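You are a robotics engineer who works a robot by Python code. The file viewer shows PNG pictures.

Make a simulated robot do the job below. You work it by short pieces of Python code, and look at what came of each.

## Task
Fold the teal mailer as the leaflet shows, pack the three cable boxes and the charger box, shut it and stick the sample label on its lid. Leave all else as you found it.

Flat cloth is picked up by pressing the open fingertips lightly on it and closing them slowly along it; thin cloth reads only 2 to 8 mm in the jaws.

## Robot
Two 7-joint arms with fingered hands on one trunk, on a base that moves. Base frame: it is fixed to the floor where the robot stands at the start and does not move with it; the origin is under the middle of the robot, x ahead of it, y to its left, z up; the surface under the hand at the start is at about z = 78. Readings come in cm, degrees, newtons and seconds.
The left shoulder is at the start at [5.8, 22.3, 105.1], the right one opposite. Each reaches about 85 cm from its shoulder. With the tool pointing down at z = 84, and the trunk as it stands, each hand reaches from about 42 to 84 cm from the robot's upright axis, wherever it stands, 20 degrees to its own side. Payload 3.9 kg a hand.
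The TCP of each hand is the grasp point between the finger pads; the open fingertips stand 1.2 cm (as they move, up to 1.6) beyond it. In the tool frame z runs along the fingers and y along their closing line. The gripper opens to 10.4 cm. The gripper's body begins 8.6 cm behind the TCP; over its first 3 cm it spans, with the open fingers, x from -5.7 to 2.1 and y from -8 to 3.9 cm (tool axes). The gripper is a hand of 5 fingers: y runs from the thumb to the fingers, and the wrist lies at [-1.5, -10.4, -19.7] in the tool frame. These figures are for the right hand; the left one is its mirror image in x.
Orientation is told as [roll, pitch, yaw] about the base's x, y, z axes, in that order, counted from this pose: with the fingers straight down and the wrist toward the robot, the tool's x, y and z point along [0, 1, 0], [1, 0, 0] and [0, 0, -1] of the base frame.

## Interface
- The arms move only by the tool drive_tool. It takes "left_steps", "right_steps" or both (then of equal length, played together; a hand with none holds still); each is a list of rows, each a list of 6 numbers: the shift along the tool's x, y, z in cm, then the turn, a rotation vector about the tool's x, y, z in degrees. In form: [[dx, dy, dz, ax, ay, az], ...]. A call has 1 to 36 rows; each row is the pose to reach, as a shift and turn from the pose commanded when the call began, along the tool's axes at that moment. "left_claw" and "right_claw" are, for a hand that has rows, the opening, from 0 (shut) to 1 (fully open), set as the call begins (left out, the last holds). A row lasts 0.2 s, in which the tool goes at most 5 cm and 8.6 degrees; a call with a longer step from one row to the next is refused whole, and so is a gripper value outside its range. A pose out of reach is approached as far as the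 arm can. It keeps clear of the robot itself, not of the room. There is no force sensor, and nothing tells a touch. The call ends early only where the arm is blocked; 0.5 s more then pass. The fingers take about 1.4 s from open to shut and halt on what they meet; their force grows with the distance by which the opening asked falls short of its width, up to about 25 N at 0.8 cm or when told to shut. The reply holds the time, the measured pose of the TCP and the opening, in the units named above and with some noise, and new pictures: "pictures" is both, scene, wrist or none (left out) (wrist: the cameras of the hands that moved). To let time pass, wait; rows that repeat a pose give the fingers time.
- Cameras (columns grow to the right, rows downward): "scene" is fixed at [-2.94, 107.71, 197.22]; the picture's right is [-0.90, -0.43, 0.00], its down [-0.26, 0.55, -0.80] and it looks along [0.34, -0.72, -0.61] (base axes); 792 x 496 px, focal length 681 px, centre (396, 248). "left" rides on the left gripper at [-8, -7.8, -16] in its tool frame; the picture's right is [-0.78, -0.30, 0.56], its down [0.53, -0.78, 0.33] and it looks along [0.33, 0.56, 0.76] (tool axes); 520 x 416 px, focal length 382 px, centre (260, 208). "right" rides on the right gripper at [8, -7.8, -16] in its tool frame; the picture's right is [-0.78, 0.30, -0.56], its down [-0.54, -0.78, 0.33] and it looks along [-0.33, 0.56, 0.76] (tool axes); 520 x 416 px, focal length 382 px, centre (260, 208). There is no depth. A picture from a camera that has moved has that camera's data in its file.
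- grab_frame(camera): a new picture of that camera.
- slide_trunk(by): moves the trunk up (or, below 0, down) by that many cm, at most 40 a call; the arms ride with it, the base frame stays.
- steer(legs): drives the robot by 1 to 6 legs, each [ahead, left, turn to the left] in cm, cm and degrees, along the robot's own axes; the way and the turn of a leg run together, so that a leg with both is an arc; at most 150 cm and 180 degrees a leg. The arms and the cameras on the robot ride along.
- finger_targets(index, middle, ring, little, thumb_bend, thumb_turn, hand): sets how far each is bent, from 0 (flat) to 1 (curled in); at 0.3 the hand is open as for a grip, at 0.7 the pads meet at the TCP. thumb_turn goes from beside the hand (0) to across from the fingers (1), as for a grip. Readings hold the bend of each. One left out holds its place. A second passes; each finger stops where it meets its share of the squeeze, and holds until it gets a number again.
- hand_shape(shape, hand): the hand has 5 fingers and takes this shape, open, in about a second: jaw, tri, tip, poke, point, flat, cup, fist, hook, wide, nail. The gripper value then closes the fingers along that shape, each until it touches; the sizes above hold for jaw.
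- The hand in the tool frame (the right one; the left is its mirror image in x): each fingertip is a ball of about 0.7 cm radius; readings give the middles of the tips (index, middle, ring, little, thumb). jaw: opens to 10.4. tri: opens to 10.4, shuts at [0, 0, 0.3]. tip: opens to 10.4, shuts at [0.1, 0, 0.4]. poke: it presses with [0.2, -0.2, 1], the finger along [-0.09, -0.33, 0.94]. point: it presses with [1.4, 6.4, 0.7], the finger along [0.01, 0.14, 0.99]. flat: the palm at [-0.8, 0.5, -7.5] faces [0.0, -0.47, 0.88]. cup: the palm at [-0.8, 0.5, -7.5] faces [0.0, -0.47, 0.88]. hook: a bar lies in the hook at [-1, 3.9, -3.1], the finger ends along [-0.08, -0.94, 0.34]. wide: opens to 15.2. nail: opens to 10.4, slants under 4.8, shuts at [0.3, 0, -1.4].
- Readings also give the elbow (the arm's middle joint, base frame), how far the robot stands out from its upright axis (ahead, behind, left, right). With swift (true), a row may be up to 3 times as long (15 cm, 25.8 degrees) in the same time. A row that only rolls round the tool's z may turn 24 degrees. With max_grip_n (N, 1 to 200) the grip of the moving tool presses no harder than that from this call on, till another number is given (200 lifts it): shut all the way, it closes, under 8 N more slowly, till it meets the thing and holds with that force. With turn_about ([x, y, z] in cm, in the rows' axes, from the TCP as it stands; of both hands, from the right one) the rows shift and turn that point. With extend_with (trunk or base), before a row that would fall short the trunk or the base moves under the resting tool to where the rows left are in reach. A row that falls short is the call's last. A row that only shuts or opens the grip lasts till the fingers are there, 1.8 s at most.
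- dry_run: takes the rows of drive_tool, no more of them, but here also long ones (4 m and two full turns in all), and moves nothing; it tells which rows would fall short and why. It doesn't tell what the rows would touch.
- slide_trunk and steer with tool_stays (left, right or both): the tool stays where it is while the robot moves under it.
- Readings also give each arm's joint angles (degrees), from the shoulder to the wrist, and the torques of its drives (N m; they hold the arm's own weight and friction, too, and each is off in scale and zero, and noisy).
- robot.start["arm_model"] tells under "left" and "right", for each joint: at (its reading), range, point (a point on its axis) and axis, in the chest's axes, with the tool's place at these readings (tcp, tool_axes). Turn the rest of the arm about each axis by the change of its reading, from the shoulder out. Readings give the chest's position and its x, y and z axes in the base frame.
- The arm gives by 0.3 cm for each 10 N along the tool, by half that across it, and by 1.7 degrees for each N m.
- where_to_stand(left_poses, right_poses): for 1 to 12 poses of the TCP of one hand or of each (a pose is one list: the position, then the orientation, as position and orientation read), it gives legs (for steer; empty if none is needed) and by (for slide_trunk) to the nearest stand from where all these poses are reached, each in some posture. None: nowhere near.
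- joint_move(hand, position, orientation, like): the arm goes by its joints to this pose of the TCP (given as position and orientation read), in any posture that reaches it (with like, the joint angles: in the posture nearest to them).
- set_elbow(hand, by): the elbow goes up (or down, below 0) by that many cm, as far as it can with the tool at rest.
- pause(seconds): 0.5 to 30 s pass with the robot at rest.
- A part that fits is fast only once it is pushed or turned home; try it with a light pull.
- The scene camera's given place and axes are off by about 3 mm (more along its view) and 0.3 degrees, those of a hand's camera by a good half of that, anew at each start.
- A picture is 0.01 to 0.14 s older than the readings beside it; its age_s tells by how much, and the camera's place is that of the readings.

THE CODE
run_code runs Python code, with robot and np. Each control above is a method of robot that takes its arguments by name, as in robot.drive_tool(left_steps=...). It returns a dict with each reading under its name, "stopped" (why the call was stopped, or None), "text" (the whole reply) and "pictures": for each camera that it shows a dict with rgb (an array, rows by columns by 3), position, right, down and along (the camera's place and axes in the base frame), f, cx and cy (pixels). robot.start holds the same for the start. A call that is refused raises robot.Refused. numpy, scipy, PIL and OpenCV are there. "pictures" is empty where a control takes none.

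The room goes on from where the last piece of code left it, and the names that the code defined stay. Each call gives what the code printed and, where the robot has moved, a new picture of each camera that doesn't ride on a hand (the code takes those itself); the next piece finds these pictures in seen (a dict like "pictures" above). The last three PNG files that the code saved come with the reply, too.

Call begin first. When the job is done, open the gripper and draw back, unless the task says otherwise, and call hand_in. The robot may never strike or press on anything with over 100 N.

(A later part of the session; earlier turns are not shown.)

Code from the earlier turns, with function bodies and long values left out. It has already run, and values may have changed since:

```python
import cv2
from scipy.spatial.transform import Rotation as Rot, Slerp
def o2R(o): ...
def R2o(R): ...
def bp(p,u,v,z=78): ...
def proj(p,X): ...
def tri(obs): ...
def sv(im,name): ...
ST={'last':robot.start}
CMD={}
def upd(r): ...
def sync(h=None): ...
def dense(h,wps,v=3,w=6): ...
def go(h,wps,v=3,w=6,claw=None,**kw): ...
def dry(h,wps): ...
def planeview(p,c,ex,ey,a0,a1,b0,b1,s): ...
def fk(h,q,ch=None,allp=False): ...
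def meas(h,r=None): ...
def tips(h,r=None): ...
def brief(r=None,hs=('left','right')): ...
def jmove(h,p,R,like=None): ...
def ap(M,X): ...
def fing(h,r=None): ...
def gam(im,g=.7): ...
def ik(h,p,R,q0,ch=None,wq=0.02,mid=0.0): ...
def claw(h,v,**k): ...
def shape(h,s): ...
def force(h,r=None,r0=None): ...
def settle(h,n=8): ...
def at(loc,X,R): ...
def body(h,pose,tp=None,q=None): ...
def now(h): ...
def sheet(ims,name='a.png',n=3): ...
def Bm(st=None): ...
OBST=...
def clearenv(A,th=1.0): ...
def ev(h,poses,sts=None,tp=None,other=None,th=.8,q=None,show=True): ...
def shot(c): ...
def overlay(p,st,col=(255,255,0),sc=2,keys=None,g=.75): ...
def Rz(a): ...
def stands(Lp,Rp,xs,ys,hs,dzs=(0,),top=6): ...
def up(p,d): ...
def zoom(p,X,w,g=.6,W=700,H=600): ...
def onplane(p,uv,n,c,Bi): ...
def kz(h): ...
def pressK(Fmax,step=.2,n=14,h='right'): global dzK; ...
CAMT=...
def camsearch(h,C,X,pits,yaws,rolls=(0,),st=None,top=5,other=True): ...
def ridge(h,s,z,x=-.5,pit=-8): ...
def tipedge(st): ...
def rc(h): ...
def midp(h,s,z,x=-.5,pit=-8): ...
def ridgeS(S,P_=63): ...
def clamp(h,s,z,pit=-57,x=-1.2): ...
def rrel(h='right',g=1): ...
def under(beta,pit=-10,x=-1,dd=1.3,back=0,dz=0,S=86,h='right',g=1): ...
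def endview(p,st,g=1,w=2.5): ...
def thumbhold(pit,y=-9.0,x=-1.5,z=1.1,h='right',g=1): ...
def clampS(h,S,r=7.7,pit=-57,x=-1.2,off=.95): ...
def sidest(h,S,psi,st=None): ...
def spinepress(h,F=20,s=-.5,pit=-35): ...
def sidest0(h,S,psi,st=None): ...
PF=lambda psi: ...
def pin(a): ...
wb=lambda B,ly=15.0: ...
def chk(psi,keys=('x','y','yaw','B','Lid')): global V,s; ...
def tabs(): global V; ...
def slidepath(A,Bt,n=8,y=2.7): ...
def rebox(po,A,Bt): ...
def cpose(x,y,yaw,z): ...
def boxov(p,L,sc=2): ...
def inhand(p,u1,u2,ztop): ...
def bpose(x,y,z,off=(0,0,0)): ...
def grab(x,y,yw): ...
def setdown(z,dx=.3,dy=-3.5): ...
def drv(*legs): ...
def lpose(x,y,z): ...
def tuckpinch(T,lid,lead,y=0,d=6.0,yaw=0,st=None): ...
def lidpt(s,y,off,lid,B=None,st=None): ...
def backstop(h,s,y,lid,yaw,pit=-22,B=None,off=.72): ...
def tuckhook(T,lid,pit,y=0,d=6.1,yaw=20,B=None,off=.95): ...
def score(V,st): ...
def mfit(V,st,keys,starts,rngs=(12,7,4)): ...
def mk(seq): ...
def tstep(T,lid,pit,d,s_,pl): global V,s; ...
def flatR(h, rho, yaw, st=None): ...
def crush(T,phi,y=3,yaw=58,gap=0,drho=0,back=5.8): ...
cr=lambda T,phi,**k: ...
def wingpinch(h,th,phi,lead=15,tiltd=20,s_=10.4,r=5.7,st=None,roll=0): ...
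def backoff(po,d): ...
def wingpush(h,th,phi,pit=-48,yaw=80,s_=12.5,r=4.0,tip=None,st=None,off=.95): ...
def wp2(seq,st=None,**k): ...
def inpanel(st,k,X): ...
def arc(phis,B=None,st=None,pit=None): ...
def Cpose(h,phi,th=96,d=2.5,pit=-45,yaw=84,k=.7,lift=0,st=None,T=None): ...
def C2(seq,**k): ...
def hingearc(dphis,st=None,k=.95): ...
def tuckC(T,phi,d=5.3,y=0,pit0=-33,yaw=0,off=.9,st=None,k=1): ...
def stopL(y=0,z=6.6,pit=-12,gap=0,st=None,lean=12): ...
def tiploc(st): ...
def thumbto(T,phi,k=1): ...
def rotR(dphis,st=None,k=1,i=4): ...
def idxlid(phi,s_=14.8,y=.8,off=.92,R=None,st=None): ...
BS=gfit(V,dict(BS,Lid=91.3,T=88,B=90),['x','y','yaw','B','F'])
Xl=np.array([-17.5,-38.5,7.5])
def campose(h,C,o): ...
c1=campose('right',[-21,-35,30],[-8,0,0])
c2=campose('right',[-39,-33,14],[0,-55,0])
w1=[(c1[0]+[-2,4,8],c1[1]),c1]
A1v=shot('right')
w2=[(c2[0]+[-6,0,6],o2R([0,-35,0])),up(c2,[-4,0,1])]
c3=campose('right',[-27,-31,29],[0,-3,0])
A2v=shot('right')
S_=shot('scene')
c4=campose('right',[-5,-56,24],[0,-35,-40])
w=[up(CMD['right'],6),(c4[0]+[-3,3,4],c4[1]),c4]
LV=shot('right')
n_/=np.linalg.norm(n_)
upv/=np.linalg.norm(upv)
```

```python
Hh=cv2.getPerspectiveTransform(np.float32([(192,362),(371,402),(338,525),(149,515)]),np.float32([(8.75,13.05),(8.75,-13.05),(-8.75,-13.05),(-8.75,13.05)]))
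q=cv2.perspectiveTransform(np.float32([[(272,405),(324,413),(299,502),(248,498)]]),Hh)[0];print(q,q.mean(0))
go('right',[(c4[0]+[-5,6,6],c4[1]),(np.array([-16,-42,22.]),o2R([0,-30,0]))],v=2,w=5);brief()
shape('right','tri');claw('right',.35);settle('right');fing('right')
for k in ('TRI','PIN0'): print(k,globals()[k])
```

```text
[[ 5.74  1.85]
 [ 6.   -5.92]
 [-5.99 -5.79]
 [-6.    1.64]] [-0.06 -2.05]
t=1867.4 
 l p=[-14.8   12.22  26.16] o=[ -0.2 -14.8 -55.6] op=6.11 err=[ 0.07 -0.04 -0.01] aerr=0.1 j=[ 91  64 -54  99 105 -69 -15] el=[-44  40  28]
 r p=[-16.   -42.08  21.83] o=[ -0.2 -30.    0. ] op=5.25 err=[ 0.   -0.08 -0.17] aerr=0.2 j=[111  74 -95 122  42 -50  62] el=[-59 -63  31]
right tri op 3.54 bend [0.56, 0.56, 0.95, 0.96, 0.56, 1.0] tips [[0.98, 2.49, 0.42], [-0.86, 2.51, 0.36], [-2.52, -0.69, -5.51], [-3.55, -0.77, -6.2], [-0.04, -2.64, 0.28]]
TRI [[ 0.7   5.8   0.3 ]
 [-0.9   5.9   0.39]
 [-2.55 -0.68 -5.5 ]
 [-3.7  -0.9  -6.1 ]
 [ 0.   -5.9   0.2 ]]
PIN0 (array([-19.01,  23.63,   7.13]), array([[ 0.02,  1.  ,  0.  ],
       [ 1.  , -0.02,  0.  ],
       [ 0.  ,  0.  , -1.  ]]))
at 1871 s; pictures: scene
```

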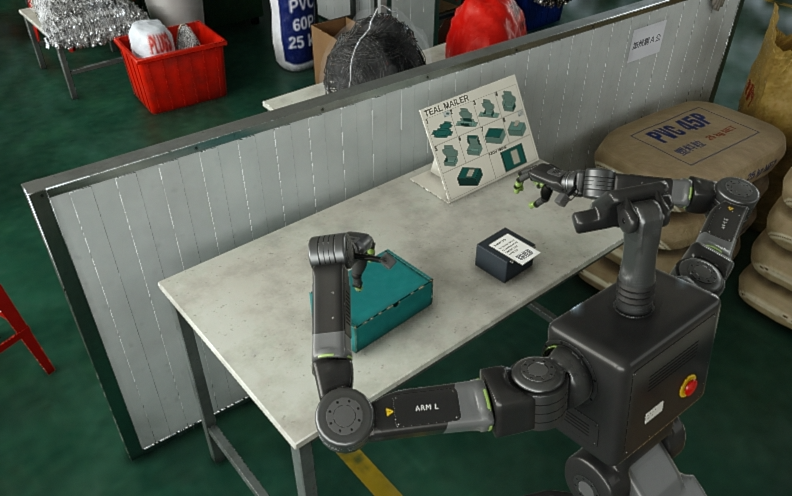

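```python
for u,v in [(190,559),(178,585),(214,603),(230,578),(117,592),(195,638),(330,283),(578,452)]: print((u,v),np.round(bp(A2v,u/2,v/2,7.4),2),np.round(bp(A2v,u/2,v/2,0),2))
print('bar right',[np.round(bp(A1v,u/2,v/2,7.4),2) for u,v in [(178,787),(167,815),(125,800)]])
LAB=dict(c=np.array([-17.27,-38.15,7.57]),yaw=-.65,L=11.5,W=7.63)
def labpinch(pit=-80,inn=1.25,back=0,dz=0):
    Rl=Rz(LAB['yaw']);R=Rl@o2R([0,pit,0]);X=LAB['c']+Rl@[-LAB['L']/2+inn-back,0,dz]
    return at([0,0,.33],X,R)
pp=labpinch();pa=labpinch(back=4)
pl=at([0,0,.33],ap(Bm(),[-4,-2.05,13]),o2R([0,-62,0]))
stands(None,[pa,pp,(pa[0]+[0,0,6],o2R([0,-55,0])),pl],[-76,-73,-70],[-8,-3,2,7],[-20,-10,0],dzs=(0,))
for pit in (-88,-80,-72): print(pit,clearenv(body('right',labpinch(pit)),3))
```

```text
(190, 559) [-19.81 -33.07   7.4 ] [-17.38 -33.79   0.  ]
(178, 585) [-20.56 -33.14   7.4 ] [-18.39 -33.89   0.  ]
(214, 603) [-20.57 -34.2    7.4 ] [-18.4 -35.3   0. ]
(230, 578) [-19.78 -34.25   7.4 ] [-17.34 -35.37   0.  ]
(117, 592) [-21.38 -31.94   7.4 ] [-19.48 -32.27   0.  ]
(195, 638) [-21.58 -34.2    7.4 ] [-19.76 -35.31   0.  ]
(330, 283) [ -9.02 -32.38   7.4 ] [ -2.9  -32.87  -0.  ]
(578, 452) [ -8.99 -44.     7.4 ] [ -2.86 -48.45   0.  ]
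bar right [array([-19.89, -43.16,   7.4 ]), array([-20.56, -43.24,   7.4 ]), array([-20.58, -42.07,   7.4 ])]
(26.5, -76, 7, -10, 0, 99, 27)
(25.6, -73, 7, -10, 0, 99, 26)
(22.1, -76, 2, -10, 0, 99, 22)
(21.8, -70, 7, -20, 0, 99, 22)
(21.4, -70, 7, -10, 0, 99, 21)
(19.4, -73, 7, -20, 0, 99, 19)
-88 table/thumb:2.3 table/thumbtip:3.0 printer/middletip:1.7 printer/thumb:2.8 printer/thumbtip:0.7 printer/indextip:1.6 label/thumb:1.8 label/little:2.3 label/littletip:2.3 label/thumbtip:0.8 label/indextip:0.4 label/middle:1.2 label/middletip:0.4 label/ringtip:1.2 label/index:1.3 label/ring:1.2
-80 printer/middletip:1.5 printer/thumbtip:1.0 printer/indextip:1.4 label/thumb:1.5 label/little:2.1 label/littletip:2.1 label/thumbtip:0.8 label/indextip:0.3 label/middle:1.4 label/middletip:0.3 label/ringtip:1.1 label/index:1.5 label/ring:1.1
-72 printer/thumbtip:1.4 printer/indextip:1.3 printer/middle:3.0 printer/middletip:1.3 printer/index:2.9 label/thumb:1.3 label/little:2.0 label/littletip:2.0 label/thumbtip:0.7 label/indextip:0.2 label/middle:1.5 label/middletip:0.2 label/ringtip:1.0 label/index:1.6 label/ring:0.9
at 1871 s; pictures: none, as the robot has not moved
```

```python
OBST['printer']=((-19.8,-44.3,0),(-8.7,-32.1,7.6));OBST['bar']=((-20.6,-43.3,7.0),(-19.7,-33,7.5));OBST['label']=((-23.05,-42.1,7.5),(-11.5,-34.2,7.6))
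drv((-73,6,-10));brief()
pa=labpinch(back=4.5)
wA=[(np.array([-26,-37.5,18.]),o2R([0,-48,0])),(np.array([-27.5,-38,11.5]),o2R([0,-68,0])),pa]
ev('right',dense('right',wA,3,8)+[labpinch(inn=1.15)],BS,th=2)
print(dry('right',wA))
```

```text
STOPPED stopped in leg 1: the robot was blocked (the scanner: something stands in the base's way); the commanded pose is now the measured one
robot at [-70.35  -4.31   0.  ] -5.399999999999999
STOP stopped in leg 1: the robot was blocked (the scanner: something stands in the base's way); the commanded pose is now the measured one
[-70.35  -4.31  -5.4 ]
t=1875.0 STOP:stopped in leg 1: the robot was blocked (the scanner: something stands in the base's way); the commanded pose is now the measured one 
 l p=[-15.8   15.96  26.18] o=[ -0.2 -14.8 -55.6] op=6.11 err=[0. 0. 0.] aerr=0.0 j=[ 91  64 -54  99 105 -69 -15] el=[-45  45  28]
 r p=[-16.83 -38.3   21.84] o=[ -0.1 -30.    0.1] op=3.54 err=[0. 0. 0.] aerr=0.0 j=[111  74 -95 122  42 -50  62] el=[-59 -59  31]
  0 [ 94  79 -80 128  32 -49  66] e=0.0 |   
  1 [ 80  84 -72 134  19 -48  75] e=0.0 |   
  2 [ 69  88 -68 140   4 -46  86] e=0.0 |   
  3 [ 59  92 -67 144 -14 -47  99] e=0.0 |   
  4 [ 49  91 -68 142 -39 -52 114] e=0.0 |   
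  5 [ 37  88 -67 138 -57 -59 123] e=0.0 |   
  6 [ 27  83 -64 132 -72 -65 130] e=0.0 |   
  7 [ 19  76 -59 125 -83 -68 133] e=0.0 |   
  8 [ 15  69 -55 117 -93 -70 137] e=0.0 |   
  9 [ 18  63 -51 111 -92 -62 138] e=0.0 |  printer/thumbtip:1.8 label/middletip:1.7 label/thumbtip:1.8 label/indextip:1.7 bar/middletip:2.0 bar/thumbtip:1.9 bar/indextip:1.9 
every row is in reach
right fingertips at the last pose, as now bent (base frame): [[23.4, -32.4, 88.0], [22.7, -34.1, 88.0], [16.2, -33.1, 85.9], [15.1, -33.9, 85.9], [22.2, -32.9, 83.0]]
at 1875 s; pictures: scene
```

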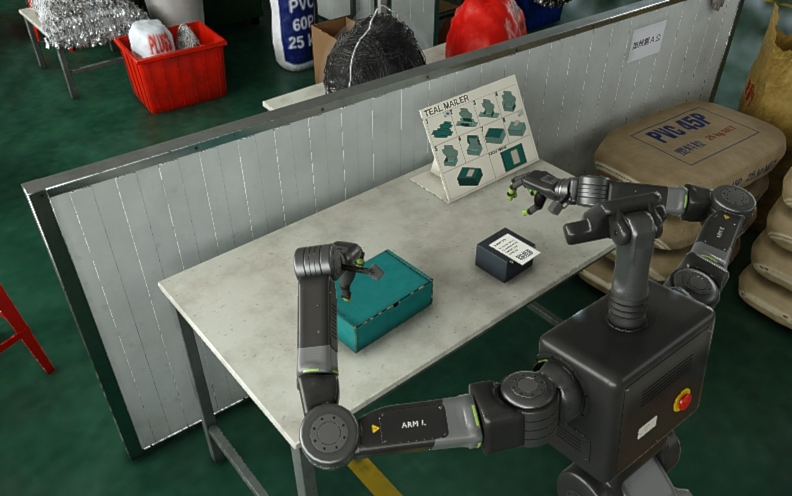

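```python
stands(None,[pa,pp,wA[0],wA[1],pl],[-67,-65],[2,7,12],[-20,-12,-5],dzs=(0,))
drv((-66.5,9,-8));brief()
ev('right',dense('right',wA,3,8)+[labpinch(inn=1.15)],BS,th=2)
print(dry('right',wA)[:200])
```

```text
(26.2, -67, 12, -20, 0, 99, 26)
(24.2, -65, 12, -20, 0, 99, 24)
(22.6, -67, 12, -12, 0, 99, 23)
(20.3, -65, 12, -12, 0, 99, 20)
(18.6, -67, 7, -20, 0, 99, 19)
(15.9, -65, 7, -20, 0, 99, 16)
robot at [-66.75   8.99   0.  ] -7.599999999999998
[-66.75   8.99  -7.6 ]
t=1877.0 
 l p=[-11.27  26.84  26.22] o=[ -0.1 -14.8 -58.1] op=6.11 err=[0. 0. 0.] aerr=0.0 j=[ 91  64 -54  99 105 -69 -15] el=[-39  57  28]
 r p=[-14.65 -27.46  21.81] o=[ -0.  -29.9  -2.5] op=3.54 err=[0. 0. 0.] aerr=0.0 j=[111  74 -95 122  42 -50  62] el=[-58 -46  31]
  0 [ 95  80 -80 125  38 -46  61] e=0.0 |   
  1 [ 83  86 -72 127  33 -40  63] e=0.0 |   
  2 [ 75  93 -68 129  24 -32  71] e=0.0 |   
  3 [ 71  99 -71 130   8 -25  85] e=0.0 |   
  4 [ 78 104 -82 130 -12 -20 102] e=0.0 |   
  5 [ 93 108 -98 129 -31 -15 116] e=0.0 |   
  6 [ 108  109 -120  127  -66  -20  142] e=0.0 |   
  7 [  85  104 -112  124  -83  -42  158] e=0.0 |   
  8 [  63   97 -101  119  -88  -61  161] e=0.0 |   
  9 [ 46  90 -90 112 -90 -72 162] e=0.0 |   
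  10 [ 34  83 -80 105 -94 -79 162] e=0.0 |   
  11 [ 31  78 -70 100 -94 -72 163] e=0.0 |  printer/thumbtip:1.8 label/middletip:1.7 label/thumbtip:1.8 label/indextip:1.7 bar/middletip:2.0 bar/thumbtip:1.9 bar/indextip:1.9 
every row is in reach
right fingertips at the last pose, as now bent (base frame): [[23.5, -32.4, 88.0], [22.8, -34.1, 88.0], [16.3, -33.1, 85.9], [15.2, -33.9, 85.9], [22.2, -32.9, 83.0]]
at 1877 s; pictures: scene
```

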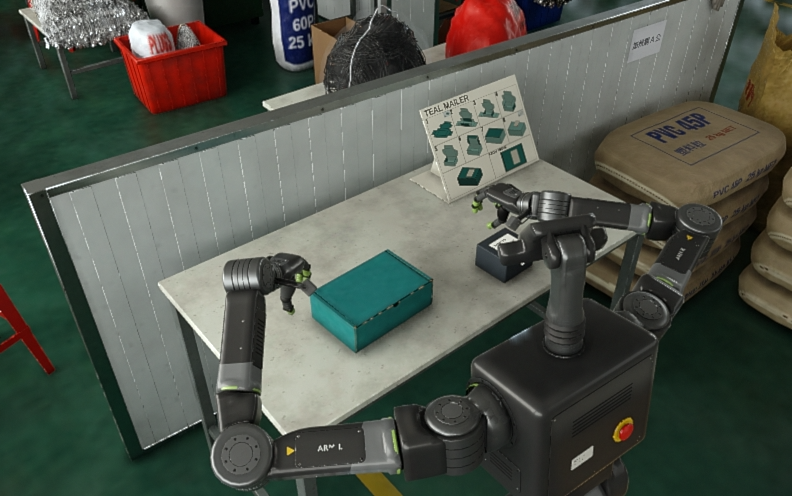

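```python
ph=(np.array([-27,-40,22.]),o2R([0,-80,0]))
seqP=[ph,up(pa,[0,0,6]),pa,labpinch(inn=1.15),up(labpinch(-65),4),up(labpinch(-62),10),(np.array([-14,-20,18.]),o2R([0,-62,0])),up(pl,5),pl]
for q0 in ([40,60,-40,120,80,45,-30],[40,60,-40,120,-100,-45,140]):
    q=np.array(q0,float)
    for i in range(3): q=ik('right',*ph,q,mid=.03)[0]
    print(np.round(q));ev('right',seqP,None,q=q,th=.5)
```

```text
[ 30. 105. -63. 120.  95.  70. -12.]
  0 [ 33 104 -65 120  95  69 -12] e=0.0 |   
  1 [ 25  91 -66 114  90  75 -18] e=0.0 |   
  2 [ 17  82 -61 105  84  77 -17] e=0.0 |   
  3 [ 16  76 -52 100  83  67 -17] e=0.0 |   
  4 [ 17  92 -48 115 101  53 -23] e=0.0 |   
  5 [ 23 102 -47 121 111  46 -23] e=0.0 |   
  6 [ 44  62 -52 128 148  49 -88] e=0.0 |   
  7 [  54   24  -61  115  145   65 -109] e=0.0 |   
  8 [  47   24  -61  111  136   60 -104] e=0.0 |   
[ 28. 105. -62. 120. -84. -71. 168.]
  0 [ 31 104 -64 120 -85 -70 168] e=0.0 |   
  1 [ 23  91 -64 114 -90 -75 162] e=0.0 |   
  2 [ 18  83 -62 105 -96 -77 163] e=0.0 |   
  3 [ 21  77 -57 100 -96 -69 163] e=0.0 |   
  4 [ 22  92 -53 115 -79 -52 157] e=0.0 |   
  5 [ 31 100 -53 121 -69 -44 156] e=0.0 |   
  6 [ 37  59 -42 128 -30 -46  85] e=0.0 |   
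  7 [ 47  20 -53 115 -36 -60  64] e=0.0 |   
  8 [ 39  19 -51 111 -45 -53  68] e=0.0 |
at 1877 s; pictures: none, as the robot has not moved
```

```python
go('right',[(np.array([-20,-37,27.]),o2R([0,-35,0]))],v=2,w=5)
ph=(np.array([-25,-40,25.]),o2R([0,-80,0]))
jmove('right',*ph,like=[38,105,-65,120,95,65,-12]);brief(hs=('right',))
wA=[up(pa,[0,0,8]),pa]
ev('right',dense('right',wA,3,8),BS,th=2);print(dry('right',wA)[:100])
```

```text
Traceback (most recent call last):
  File "code308", line 3, in <module>
    jmove('right',*ph,like=[38,105,-65,120,95,65,-12]);brief(hs=('right',))
    ~~~~~^^^^^^^^^^^^^^^^^^^^^^^^^^^^^^^^^^^^^^^^^^^^^
  File "code10", line 27, in jmove
    r=upd(robot.joint_move(**a))
          ~~~~~~~~~~~~~~~~^^^^^
Refused: it found no way there; nothing moved
at 1880 s; pictures: scene
```

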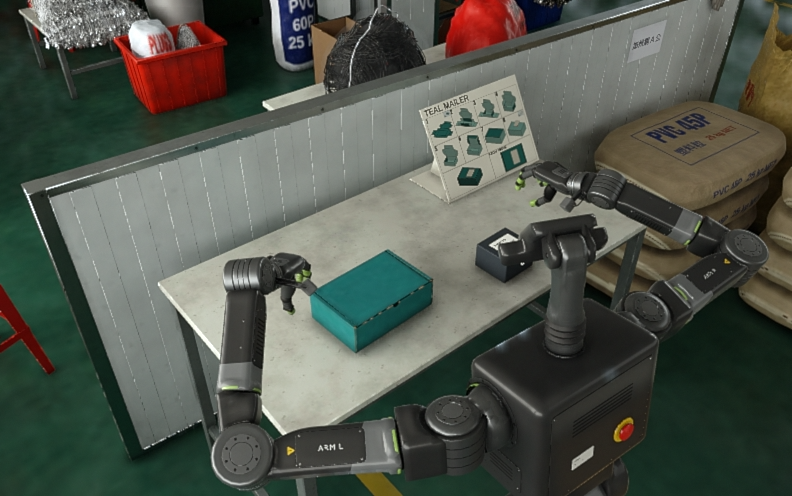

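```python
brief(hs=('right',));q0=np.array(ST['last']['right_joint angles'])
q1=q0.copy();q1[4]=80;q1[5]=-15;q1[6]=q0[4]+q0[6]-80
q2=q1.copy();q2[5]=25;q2[4]=85;q2[6]=q1[6]-5;q2[0]-=12;q2[1]-=4
qe=ik('right',*up(pa,[0,0,14]),[30,95,-62,115,92,70,-15])[0];print(np.round(qe))
path=[]
for a,b,n in ((q0,q1,10),(q1,q2,12),(q2,qe,16)):
    for t in np.linspace(0,1,n+1)[1:]: path.append(a+(b-a)*t)
PS=[fk('right',q) for q in path]
for q,(p,R) in list(zip(path,PS))[::3]+[(path[-1],PS[-1])]: print(np.round(q),np.round(p,1),np.round(R2o(R)),clearenv(body('right',(p,R),None,q),5))
```

```text
t=1879.6 
 r p=[-20.11 -36.7   27.03] o=[ -0.2 -35.3  -0.2] op=3.54 err=[-0.11  0.3   0.03] aerr=0.5 j=[114  92 -89 120  64 -39  34] el=[-68 -47  29]
[ 30. 103. -63. 123.  97.  70. -18.]
[114.  92. -89. 120.  66. -36.  33.] [-19.8 -35.6  27.8] [ -0. -37.   2.] 
[114.  92. -89. 120.  71. -29.  28.] [-19.4 -33.4  29.6] [  1. -42.   7.] 
[114.  92. -89. 120.  75. -22.  23.] [-19.2 -31.5  31.6] [  1. -47.  12.] 
[114.  92. -89. 120.  80. -15.  18.] [-19.2 -30.   34. ] [  1. -53.  15.] 
[111.  91. -89. 120.  81.  -5.  17.] [-18.8 -28.1  35.3] [  4. -60.  18.] 
[108.  90. -89. 120.  82.   5.  16.] [-18.7 -26.5  36.6] [  7. -67.  18.] 
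[105.  89. -89. 120.  84.  15.  15.] [-19.  -25.4  37.9] [ 12. -74.  16.] 
[102.  88. -89. 120.  85.  25.  13.] [-19.5 -24.7  39.2] [ 27. -81.   3.] 
[ 89.  90. -84. 120.  87.  33.   8.] [-19.9 -27.4  35.3] [ 39. -81. -13.] 
[ 75.  93. -79. 121.  90.  42.   2.] [-20.9 -30.1  31.7] [ 44. -81. -24.] 
[ 62.  96. -74. 121.  92.  50.  -4.] [-22.3 -32.8  28.2] [ 40. -81. -26.] 
[ 48.  99. -69. 122.  94.  59. -10.] [-24.  -35.2  25.2] [ 27. -81. -19.] 
[ 35. 102. -64. 123.  97.  67. -16.] [-25.9 -37.4  22.5] [  7. -80.  -6.] 
[ 30. 103. -63. 123.  97.  70. -18.] [-26.6 -38.   21.6] [  0. -80.  -1.]
at 1880 s; pictures: none, as the robot has not moved
```

```python
go('right',PS[:22],v=2,w=5);brief(hs=('right',))
go('right',PS[22:-1]+[up(pa,[0,0,14])],v=2,w=5);brief(hs=('right',))
wA=[up(pa,[0,0,6]),pa]
ev('right',dense('right',wA,3,8),BS,th=2);print(dry('right',wA)[:100])
```

```text
t=1886.5 
 r p=[-19.62 -24.71  39.17] o=[ 27.2 -80.8   2.7] op=3.55 err=[-0.13  0.03  0.01] aerr=0.4 j=[112  90 -68 123 -64  -6 174] el=[-63 -47  19]
t=1891.1 
 r p=[-26.84 -38.05  21.61] o=[  0.7 -80.2  -1.6] op=3.55 err=[-0.25 -0.   -0.02] aerr=0.3 j=[ 141  125 -118  136  -77  -15  152] el=[-78 -41   8]
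  0 [ 111  118 -107  133  -86  -37  164] e=0.0 |   
  1 [  91  114 -100  132  -87  -51  165] e=0.0 |   
  2 [ 77 111 -95 130 -88 -61 164] e=0.0 |   
  3 [ 65 107 -91 127 -89 -69 164] e=0.0 |   
  4 [ 55 103 -87 124 -90 -75 163] e=0.0 |   
every row is in reach
right fingertips at the last pose, as now bent (base frame): [[23.2, -32.3, 88
at 1891 s; pictures: scene
```

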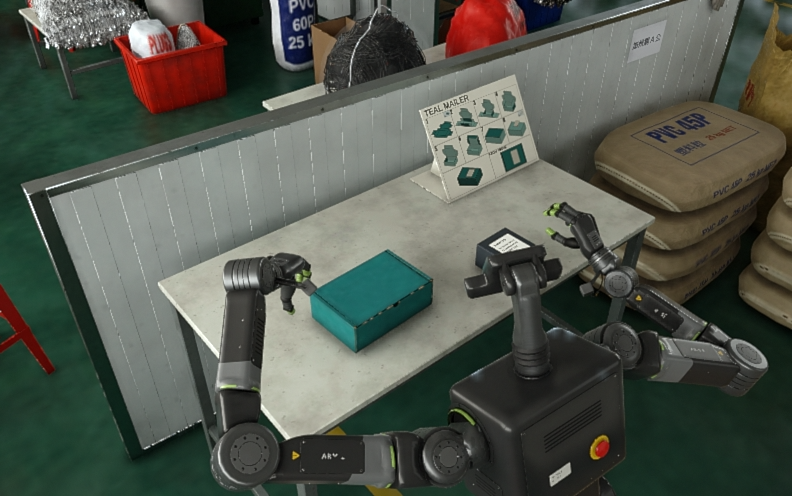

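```python
print({k:v for k,v in ST['last'].items() if 'out' in k or 'chest' in k or 'trunk' in k});brief()
upd(robot.set_elbow(hand='right',by=8));brief(hs=('right',))
print(dry('right',[up(pa,[0,0,6]),pa,labpinch(inn=1.15),up(labpinch(-65),4),up(labpinch(-62),10),(np.array([-14,-20,18.]),o2R([0,-62,0])),up(pl,5),pl])[:400])
```

```text
{"right joints allow a turn about the tool's z of": [20.0, 0.0], 'trunk travel left (down, up)': [-10.2, 28.9], 'stands out': [58.9, 44.6, 58.2, 57.2], 'chest position': [7.53, 22.71, 97.46], 'chest axes': [[0.8314, -0.4717, -0.2937], [0.4935, 0.8697, 0.0002], [0.2553, -0.1452, 0.9559]]}
t=1891.1 
 l p=[-11.28  26.83  26.22] o=[ -0.1 -14.8 -58.1] op=6.11 err=[-0.01 -0.01  0.  ] aerr=0.0 j=[149  66 -98  97 125 -67 -15] el=[-39  57  28]
 r p=[-26.84 -38.05  21.61] o=[  0.7 -80.2  -1.6] op=3.55 err=[-0.25 -0.   -0.02] aerr=0.3 j=[ 141  125 -118  136  -77  -15  152] el=[-78 -41   8]
t=1892.5 
 r p=[-26.81 -38.07  21.58] o=[  0.7 -80.2  -1.7] op=3.55 err=[-0.22 -0.02 -0.05] aerr=0.4 j=[ 116  120 -104  136  -79  -30  160] el=[-78 -42  15]
every row is in reach
right fingertips at the last pose, as now bent (base frame): [[54.9, -5.8, 93.2], [54.2, -7.5, 93.2], [47.4, -6.4, 93.1], [46.4, -7.2, 93.3], [52.2, -5.7, 88.7]]
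at 1893 s; pictures: scene
```

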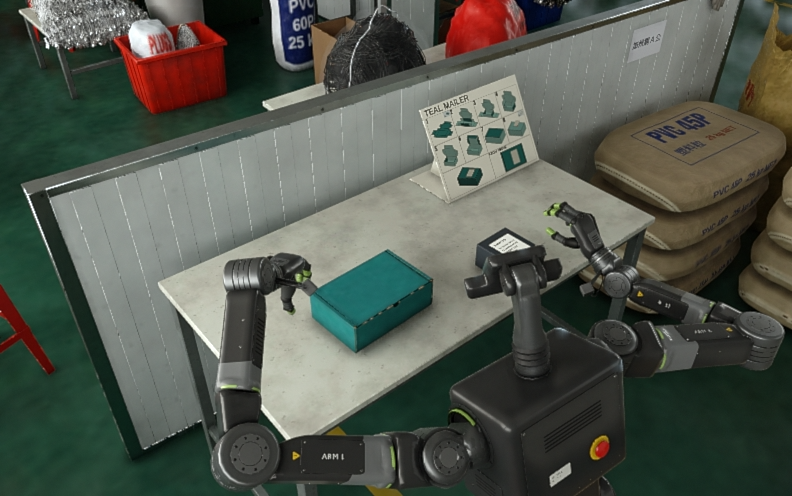

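```python
r=upd(robot.slide_trunk(by=8,tool_stays='both'));print(r['stopped'],r['chest position']);sync();brief()
try:
    jmove('right',*up(pa,[0,0,14]),like=[45,105,-70,124,95,62,-16]);brief(hs=('right',))
except Exception as e: print('refused',e)
```

```text
None [3.96, 24.48, 106.42]
t=1894.5 
 l p=[-11.29  26.8   26.22] o=[ -0.1 -14.8 -58.1] op=6.11 err=[0. 0. 0.] aerr=0.0 j=[ 132   67 -104   99  122  -54  -22] el=[-42  58  35]
 r p=[-26.84 -38.07  21.57] o=[  0.5 -80.1  -1.6] op=3.55 err=[0. 0. 0.] aerr=0.0 j=[ 110  107 -126  126  -90  -48  160] el=[-76 -44  25]
t=1899.4 
 r p=[-26.73 -37.95  21.63] o=[ -0.6 -79.9   0.2] op=3.55 err=[-0.13  0.09  0.  ] aerr=0.3 j=[ 133  112 -148  122   82   42  -18] el=[-77 -43  23]
at 1899 s; pictures: scene
```

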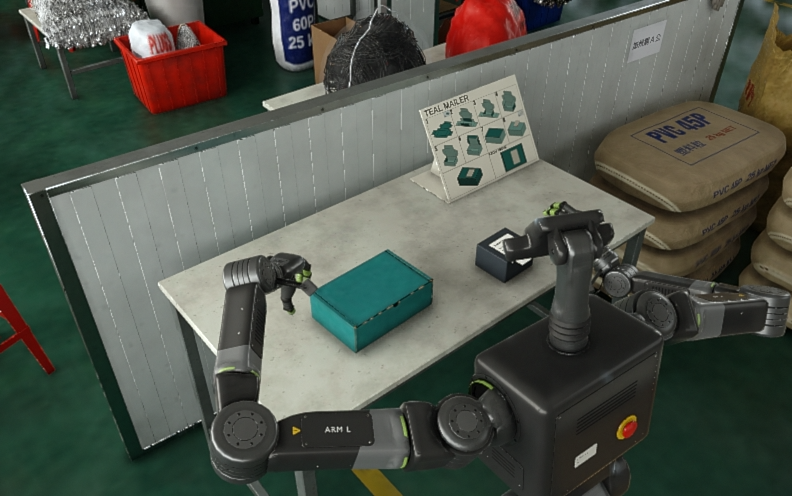

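```python
wA=[up(pa,[0,0,6]),pa];print(dry('right',wA)[:100])
go('right',[up(pa,[0,0,10])],v=1,w=4);brief(hs=('right',))
go('right',wA,v=1,w=4);brief(hs=('right',));print(clearenv(now('right'),4),ST['last']['chest position'])
B1v=shot('right');im=overlay(B1v,None)
def labov(p,im=None,c=None):
    im=overlay(p,None) if im is None else im
    Q=np.array([[1,1,0],[1,-1,0],[-1,-1,0],[-1,1,0]])*[LAB['L']/2,LAB['W']/2,0]@Rz(LAB['yaw']).T+LAB['c'] if c is None else c
    for i in range(4):
        for u in proj(p,Q[i]+(Q[(i+1)%4]-Q[i])*np.linspace(0,1,20)[:,None])*2: cv2.circle(im,(int(u[0]),int(u[1])),1,(255,0,0),-1)
    return im
sv(labov(B1v),'a.png')
```

```text
every row is in reach
right fingertips at the last pose, as now bent (base frame): [[23.4, -32.4, 88
t=1900.5 
 r p=[-26.79 -38.05  17.69] o=[ -0.5 -80.    0.2] op=3.55 err=[-0.19 -0.    0.06] aerr=0.4 j=[ 118  100 -148  117   86   61  -18] el=[-73 -46  27]
t=1903.2 
 r p=[-26.75 -38.07   7.77] o=[ -0.5 -80.   -0.1] op=3.55 err=[-0.15 -0.02  0.14] aerr=0.1 j=[  84   78 -138  103   92   89  -18] el=[-62 -47  27]
table/thumb:3.5 table/thumbtip:3.6 label/middletip:3.2 label/thumbtip:3.8 label/indextip:3.1 [3.24, 25.04, 108.65]
at 1903 s; pictures: scene, a.png
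```

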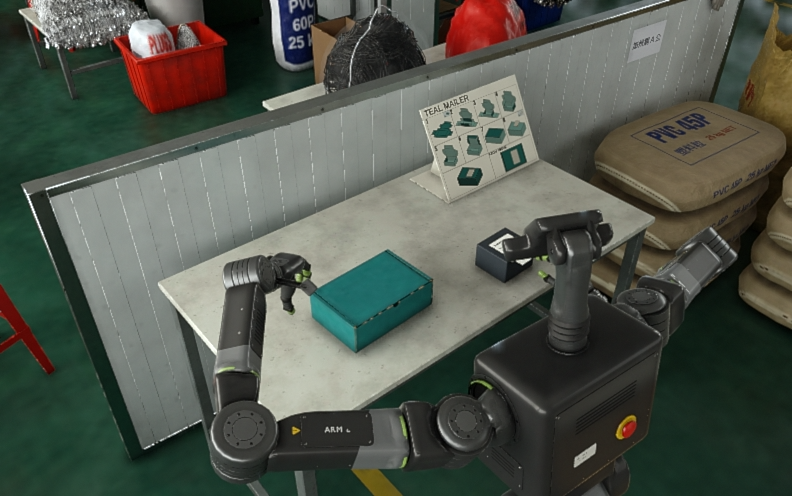

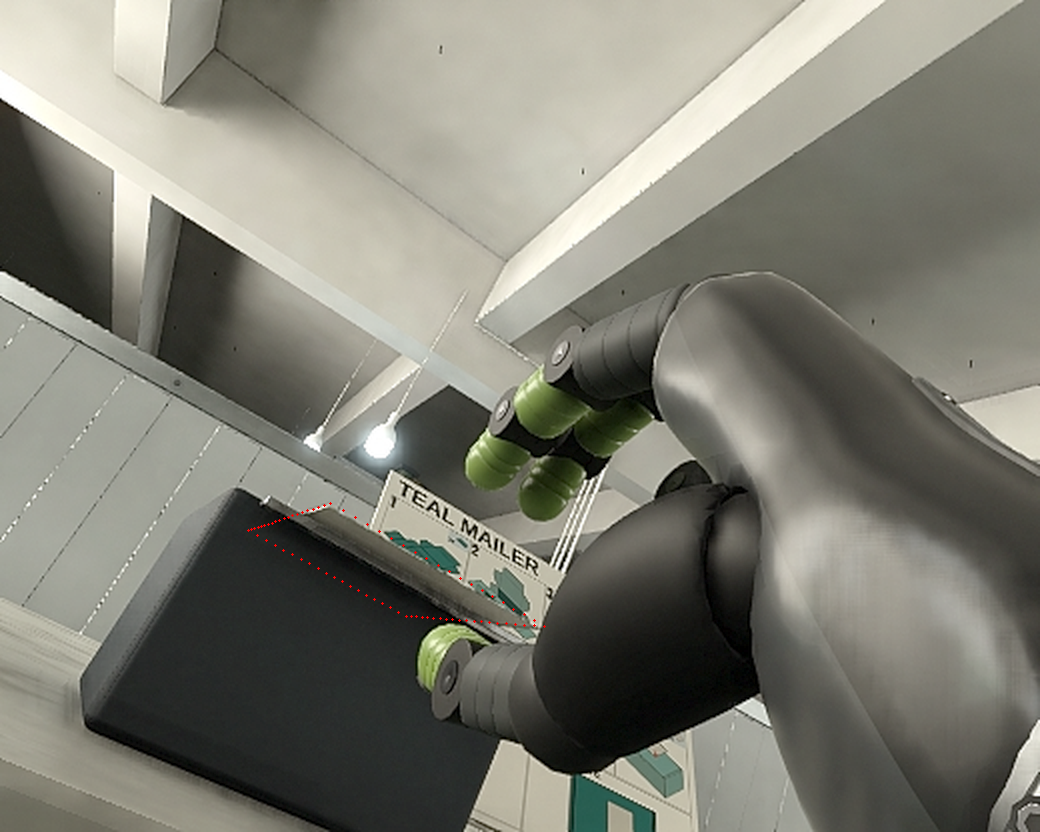

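```python
print(tri([(B1v,329/2,507/2),(A2v,170/2,689/2)]))
LAB['c'][2]=7.5
claw('right',.22);settle('right');fing('right')
err=meas('right')[0]-CMD['right'][0]
go('right',[labpinch(-82,inn=1.15,back=1.5)],v=.6,w=2);err=meas('right')[0]-CMD['right'][0];print(err)
go('right',[up(labpinch(-82,inn=1.15),-err*.7)],v=.3,w=2);brief(hs=('right',));print(tips('right')[[0,1,4]]);print(clearenv(now('right'),2))
B2v=shot('right');sv(labov(B2v),'a.png');sv(zoom(B2v,[-22,-38.2,7.5],11,.7,1000,800),'b.png')
```

```text
(array([-22.95, -34.27,   7.46]), [0.01568263683746673, 0.0156826368374679])
right tri op 2.15 bend [0.61, 0.61, 0.95, 0.96, 0.62, 1.0] tips [[0.9, 1.8, 0.41], [-0.95, 1.9, 0.39], [-2.52, -0.69, -5.51], [-3.6, -0.85, -6.11], [-0.01, -1.93, 0.28]]
[ 0.05  0.08 -0.01]
t=1908.8 
 r p=[-22.2  -38.16   7.55] o=[  0.6 -81.9  -0.9] op=2.15 err=[ 0.03 -0.01 -0.  ] aerr=0.4 j=[  73   74 -122   97   94   86  -16] el=[-60 -46  24]
[[-21.53 -37.27   9.28]
 [-21.55 -39.12   9.37]
 [-22.19 -38.17   5.6 ]]
printer/middletip:1.8 printer/thumbtip:1.6 printer/indextip:1.7 label/middle:2.0 label/thumbtip:1.2 label/middletip:1.1 label/indextip:1.0 bar/middletip:1.4 bar/thumbtip:1.4 bar/indextip:1.3
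at 1909 s; pictures: scene, a.png, b.png
```

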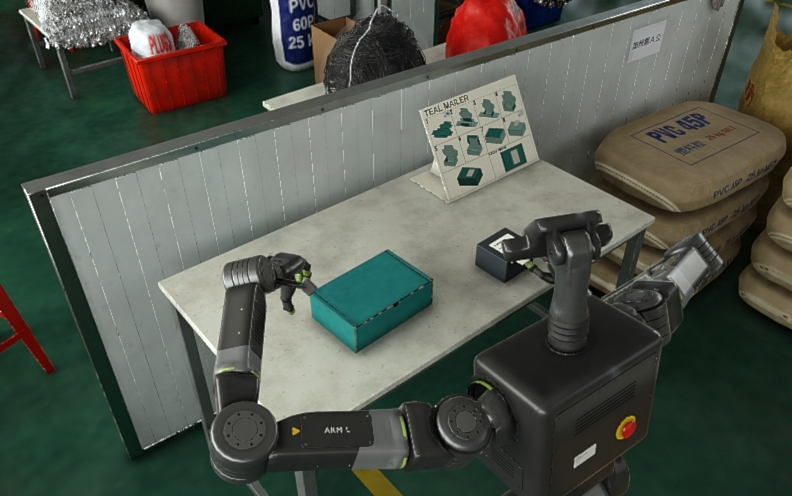

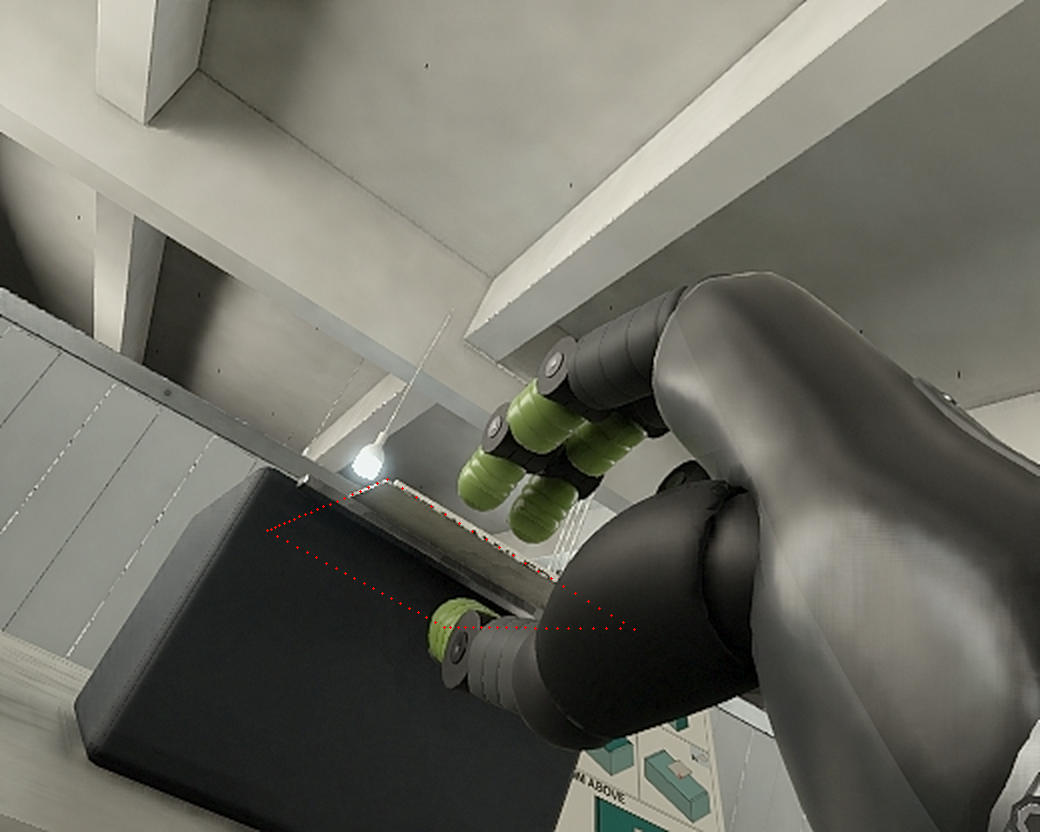

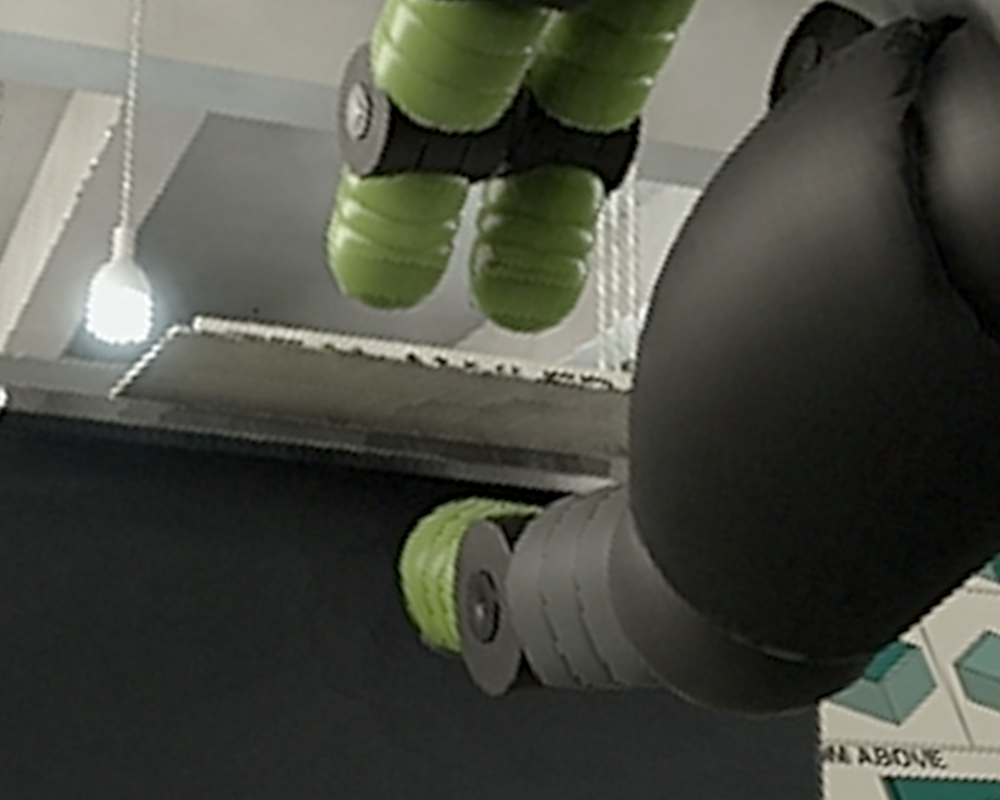

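```python
go('right',[labpinch(-86,inn=1.4)],v=.3,w=1.5);print(meas('right')[0]-CMD['right'][0],clearenv(now('right'),2.5))
claw('right',.08);settle('right');claw('right',0,max_grip_n=12);settle('right');fing('right');brief(hs=('right',));print(tips('right')[[0,1,4]])
B3v=shot('right');S_=shot('scene');sv(labov(B3v),'a.png');sv(zoom(B3v,[-22,-38.2,7.5],11,.7,1000,800),'b.png')
```

```text
[-0.08  0.    0.05] printer/middletip:1.8 printer/thumbtip:1.3 printer/indextip:1.7 label/thumb:2.4 label/thumbtip:1.1 label/indextip:1.0 label/middle:1.9 label/middletip:1.1 label/ringtip:2.2 label/index:2.1 label/ring:2.1 bar/middletip:1.4 bar/thumbtip:1.1 bar/indextip:1.3
right tri op 0.0 bend [0.7, 0.7, 1.0, 1.0, 0.7, 1.0] tips [[0.79, 0.63, 0.29], [-0.94, 0.58, 0.32], [-2.53, -0.42, -6.45], [-3.71, -0.59, -6.93], [0.04, -0.51, 0.23]]
t=1915.9 
 r p=[-21.86 -38.13   7.52] o=[ -1.3 -86.1   0.7] op=0.00 err=[ 0.08 -0.03 -0.  ] aerr=0.1 j=[  71   71 -121   93   94   91  -16] el=[-59 -46  24]
[[-21.52 -37.34   8.13]
 [-21.52 -39.07   8.08]
 [-21.67 -38.09   7.  ]]
at 1916 s; pictures: scene, a.png, b.png
```

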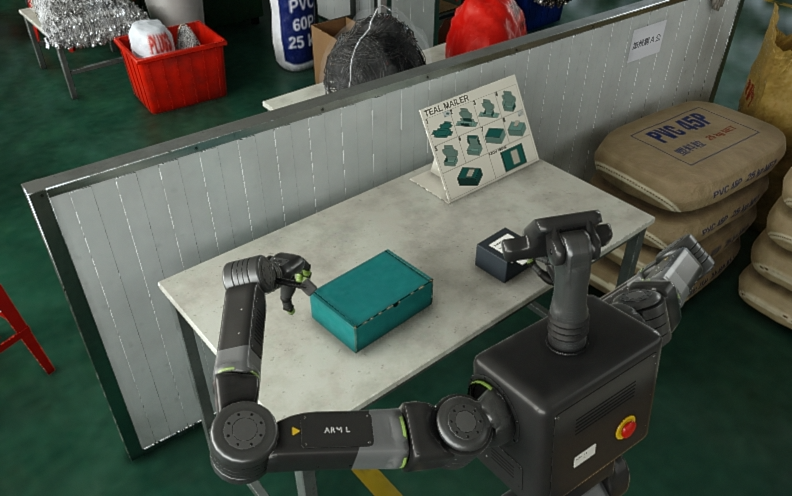

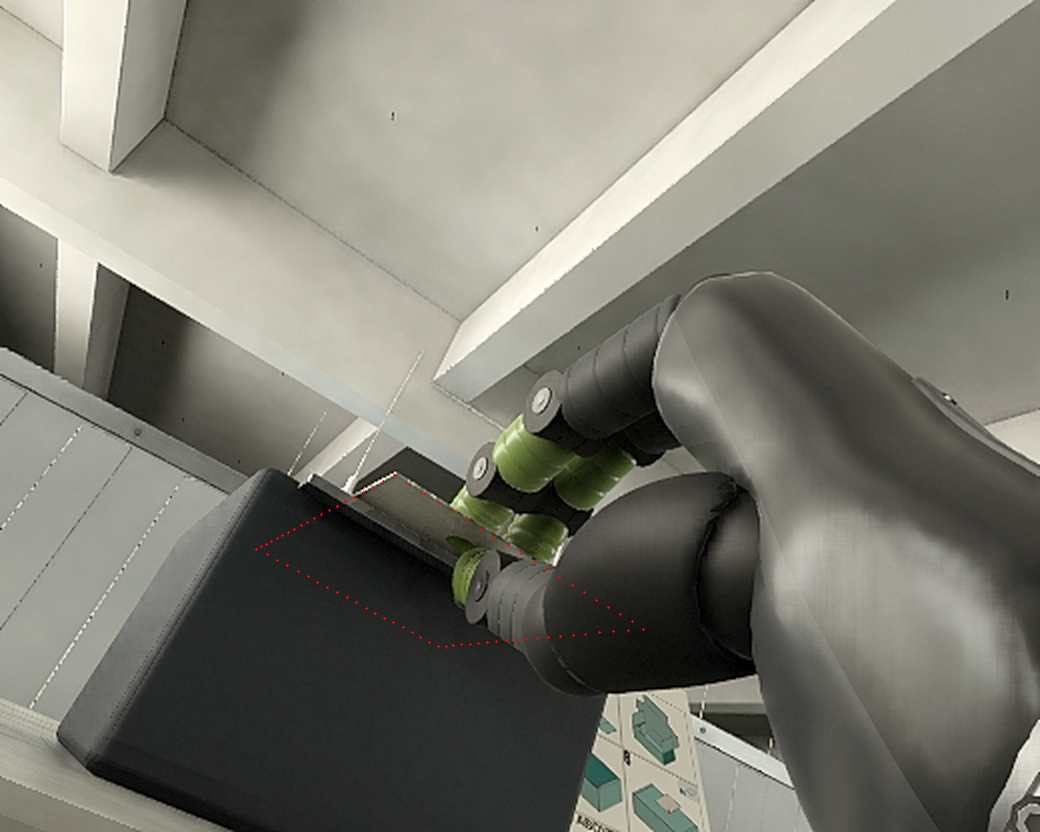

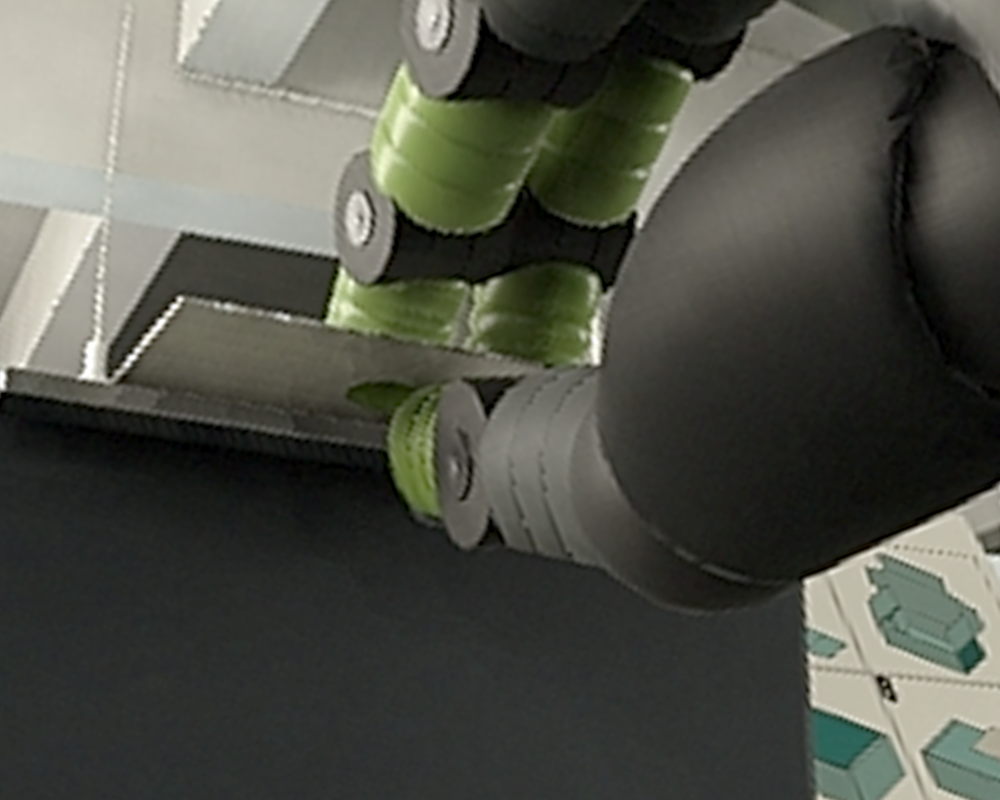

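```python
shape('left','poke');settle('left')
out=camsearch('left',np.array([-19,-6,21.]),np.array([-17,-38,9.]),[-50,-40,-30],[-105,-90,-75],rolls=(-15,0,15),top=3)
cL=campose('left',[-19,-6,21],[0,-38,-92]);wL=[(cL[0]+[0,14,8],cL[1]),cL]
ev('left',dense('left',wL,6,15),BS,th=3,other=now('right'))
```

```text
(25.8, 0, -30, -75, array([430.,  62.]), np.float64(6.1), array([ -7.5, -18.2,  11. ]), array([ 81.,   3., -74.,  58.,  95., -31., -30.]), array([-27.,  26.,  21.]), array([-11.,   0.,  23.]))
(24.5, 0, -40, -75, array([474., 125.]), np.float64(6.1), array([ -7.1, -19.6,  13.8]), array([ 76.,   2., -65.,  59.,  97., -27., -39.]), array([-28.,  25.,  19.]), array([-11.,   1.,  22.]))
(23.2, 15, -30, -90, array([410.,  70.]), np.float64(6.1), array([ -7.1, -19.4,  13.3]), array([ 82.,   0., -71.,  56.,  97., -33., -47.]), array([-28.,  24.,  22.]), array([-11.,  -1.,  25.]))
  0 [101  62 -75 100 113 -54 -20] e=0.0 |   (59.5, 'indextip', 'cam')
  1 [ 89  54 -63  99 108 -55 -20] e=0.0 |   (54.0, 'indextip', 'indextip')
  2 [ 81  44 -54  96 104 -56 -22] e=0.0 |   (48.3, 'indextip', 'indextip')
  3 [ 76  33 -49  91 101 -57 -27] e=0.0 |   (42.6, 'indextip', 'indextip')
  4 [ 73  22 -46  84  99 -58 -34] e=0.0 |   (37.0, 'indextip', 'indextip')
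  5 [ 72  12 -43  74 100 -60 -45] e=0.0 |   (31.5, 'indextip', 'indextip')
  6 [ 71   5 -44  67  97 -57 -48] e=0.0 |   (26.5, 'indextip', 'indextip')
  7 [ 71  -2 -45  59  95 -54 -53] e=0.0 |   (21.5, 'indextip', 'indextip')
  8 [ 72 -11 -44  46  96 -52 -61] e=0.0 |   (16.9, 'indextip', 'indextip')
at 1919 s; pictures: scene
```

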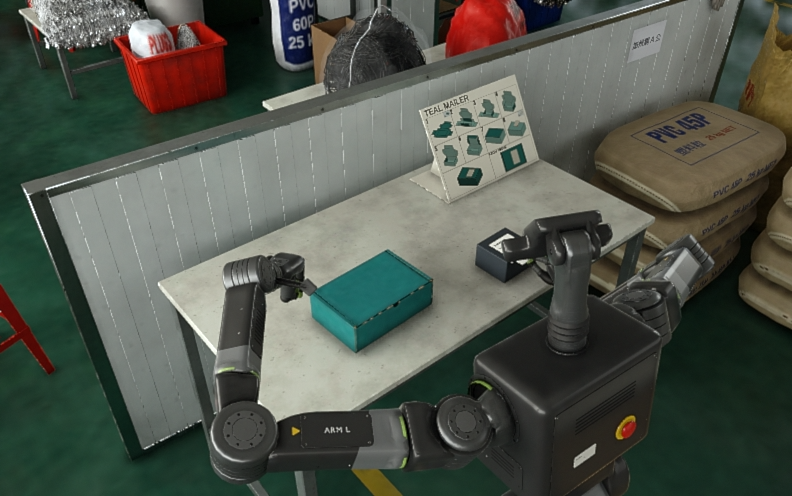

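```python
cL=campose('left',[-19,-2,22],[0,-32,-88]);wL=[(cL[0]+[0,14,8],cL[1]),cL]
go('left',wL,v=2,w=5);brief();print(ST['last']['chest position'])
L0v=shot('left');r0l=ST['last'];PIN=CMD['right'];PINm=meas('right')
def peel(a,extra=0):
    c=LAB['c']+Rz(LAB['yaw'])@[LAB['L']/2,0,0];Q=Rot.from_rotvec(Rz(LAB['yaw'])[:,1]*np.radians(a)).as_matrix()
    return (c+Q@(PIN[0]-c)+[0,0,extra],Q@PIN[1])
go('right',[peel(3),peel(6)],v=.25,w=1.5);print(force('right',None,r0l));fing('right');brief(hs=('right',))
L1v=shot('left');B4v=shot('right')
sheet([zoom(L0v,[-17,-38,8],22,.8),zoom(L1v,[-17,-38,8],22,.8)],'a.png',2);sv(labov(B4v),'b.png')
```

```text
t=1925.1 
 l p=[-10.3  -16.7   12.35] o=[  0.  -32.  -87.8] op=0.01 err=[ 0.18  0.11 -0.21] aerr=0.2 j=[ 87   7 -84  59 131 -34 -58] el=[-27  28  25]
 r p=[-21.89 -38.1    7.51] o=[ -0.6 -86.1   0.2] op=0.00 err=[ 0.06 -0.01 -0.01] aerr=0.3 j=[  70   70 -121   92   94   91  -16] el=[-58 -45  24]
[3.25, 24.84, 108.75]
[-0.41 -0.53 -0.75]
right tri op 0.0 bend [0.7, 0.71, 1.0, 1.0, 0.71, 1.0] tips [[0.89, 0.64, 0.43], [-0.94, 0.58, 0.32], [-2.53, -0.42, -6.45], [-3.71, -0.59, -6.93], [0.04, -0.51, 0.23]]
t=1927.3 
 r p=[-21.98 -38.03   8.58] o=[  0.8 -80.2  -1.5] op=0.00 err=[-0.09  0.07 -0.03] aerr=0.3 j=[  74   76 -120   99   94   81  -18] el=[-61 -46  26]
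at 1927 s; pictures: scene, a.png, b.png
```

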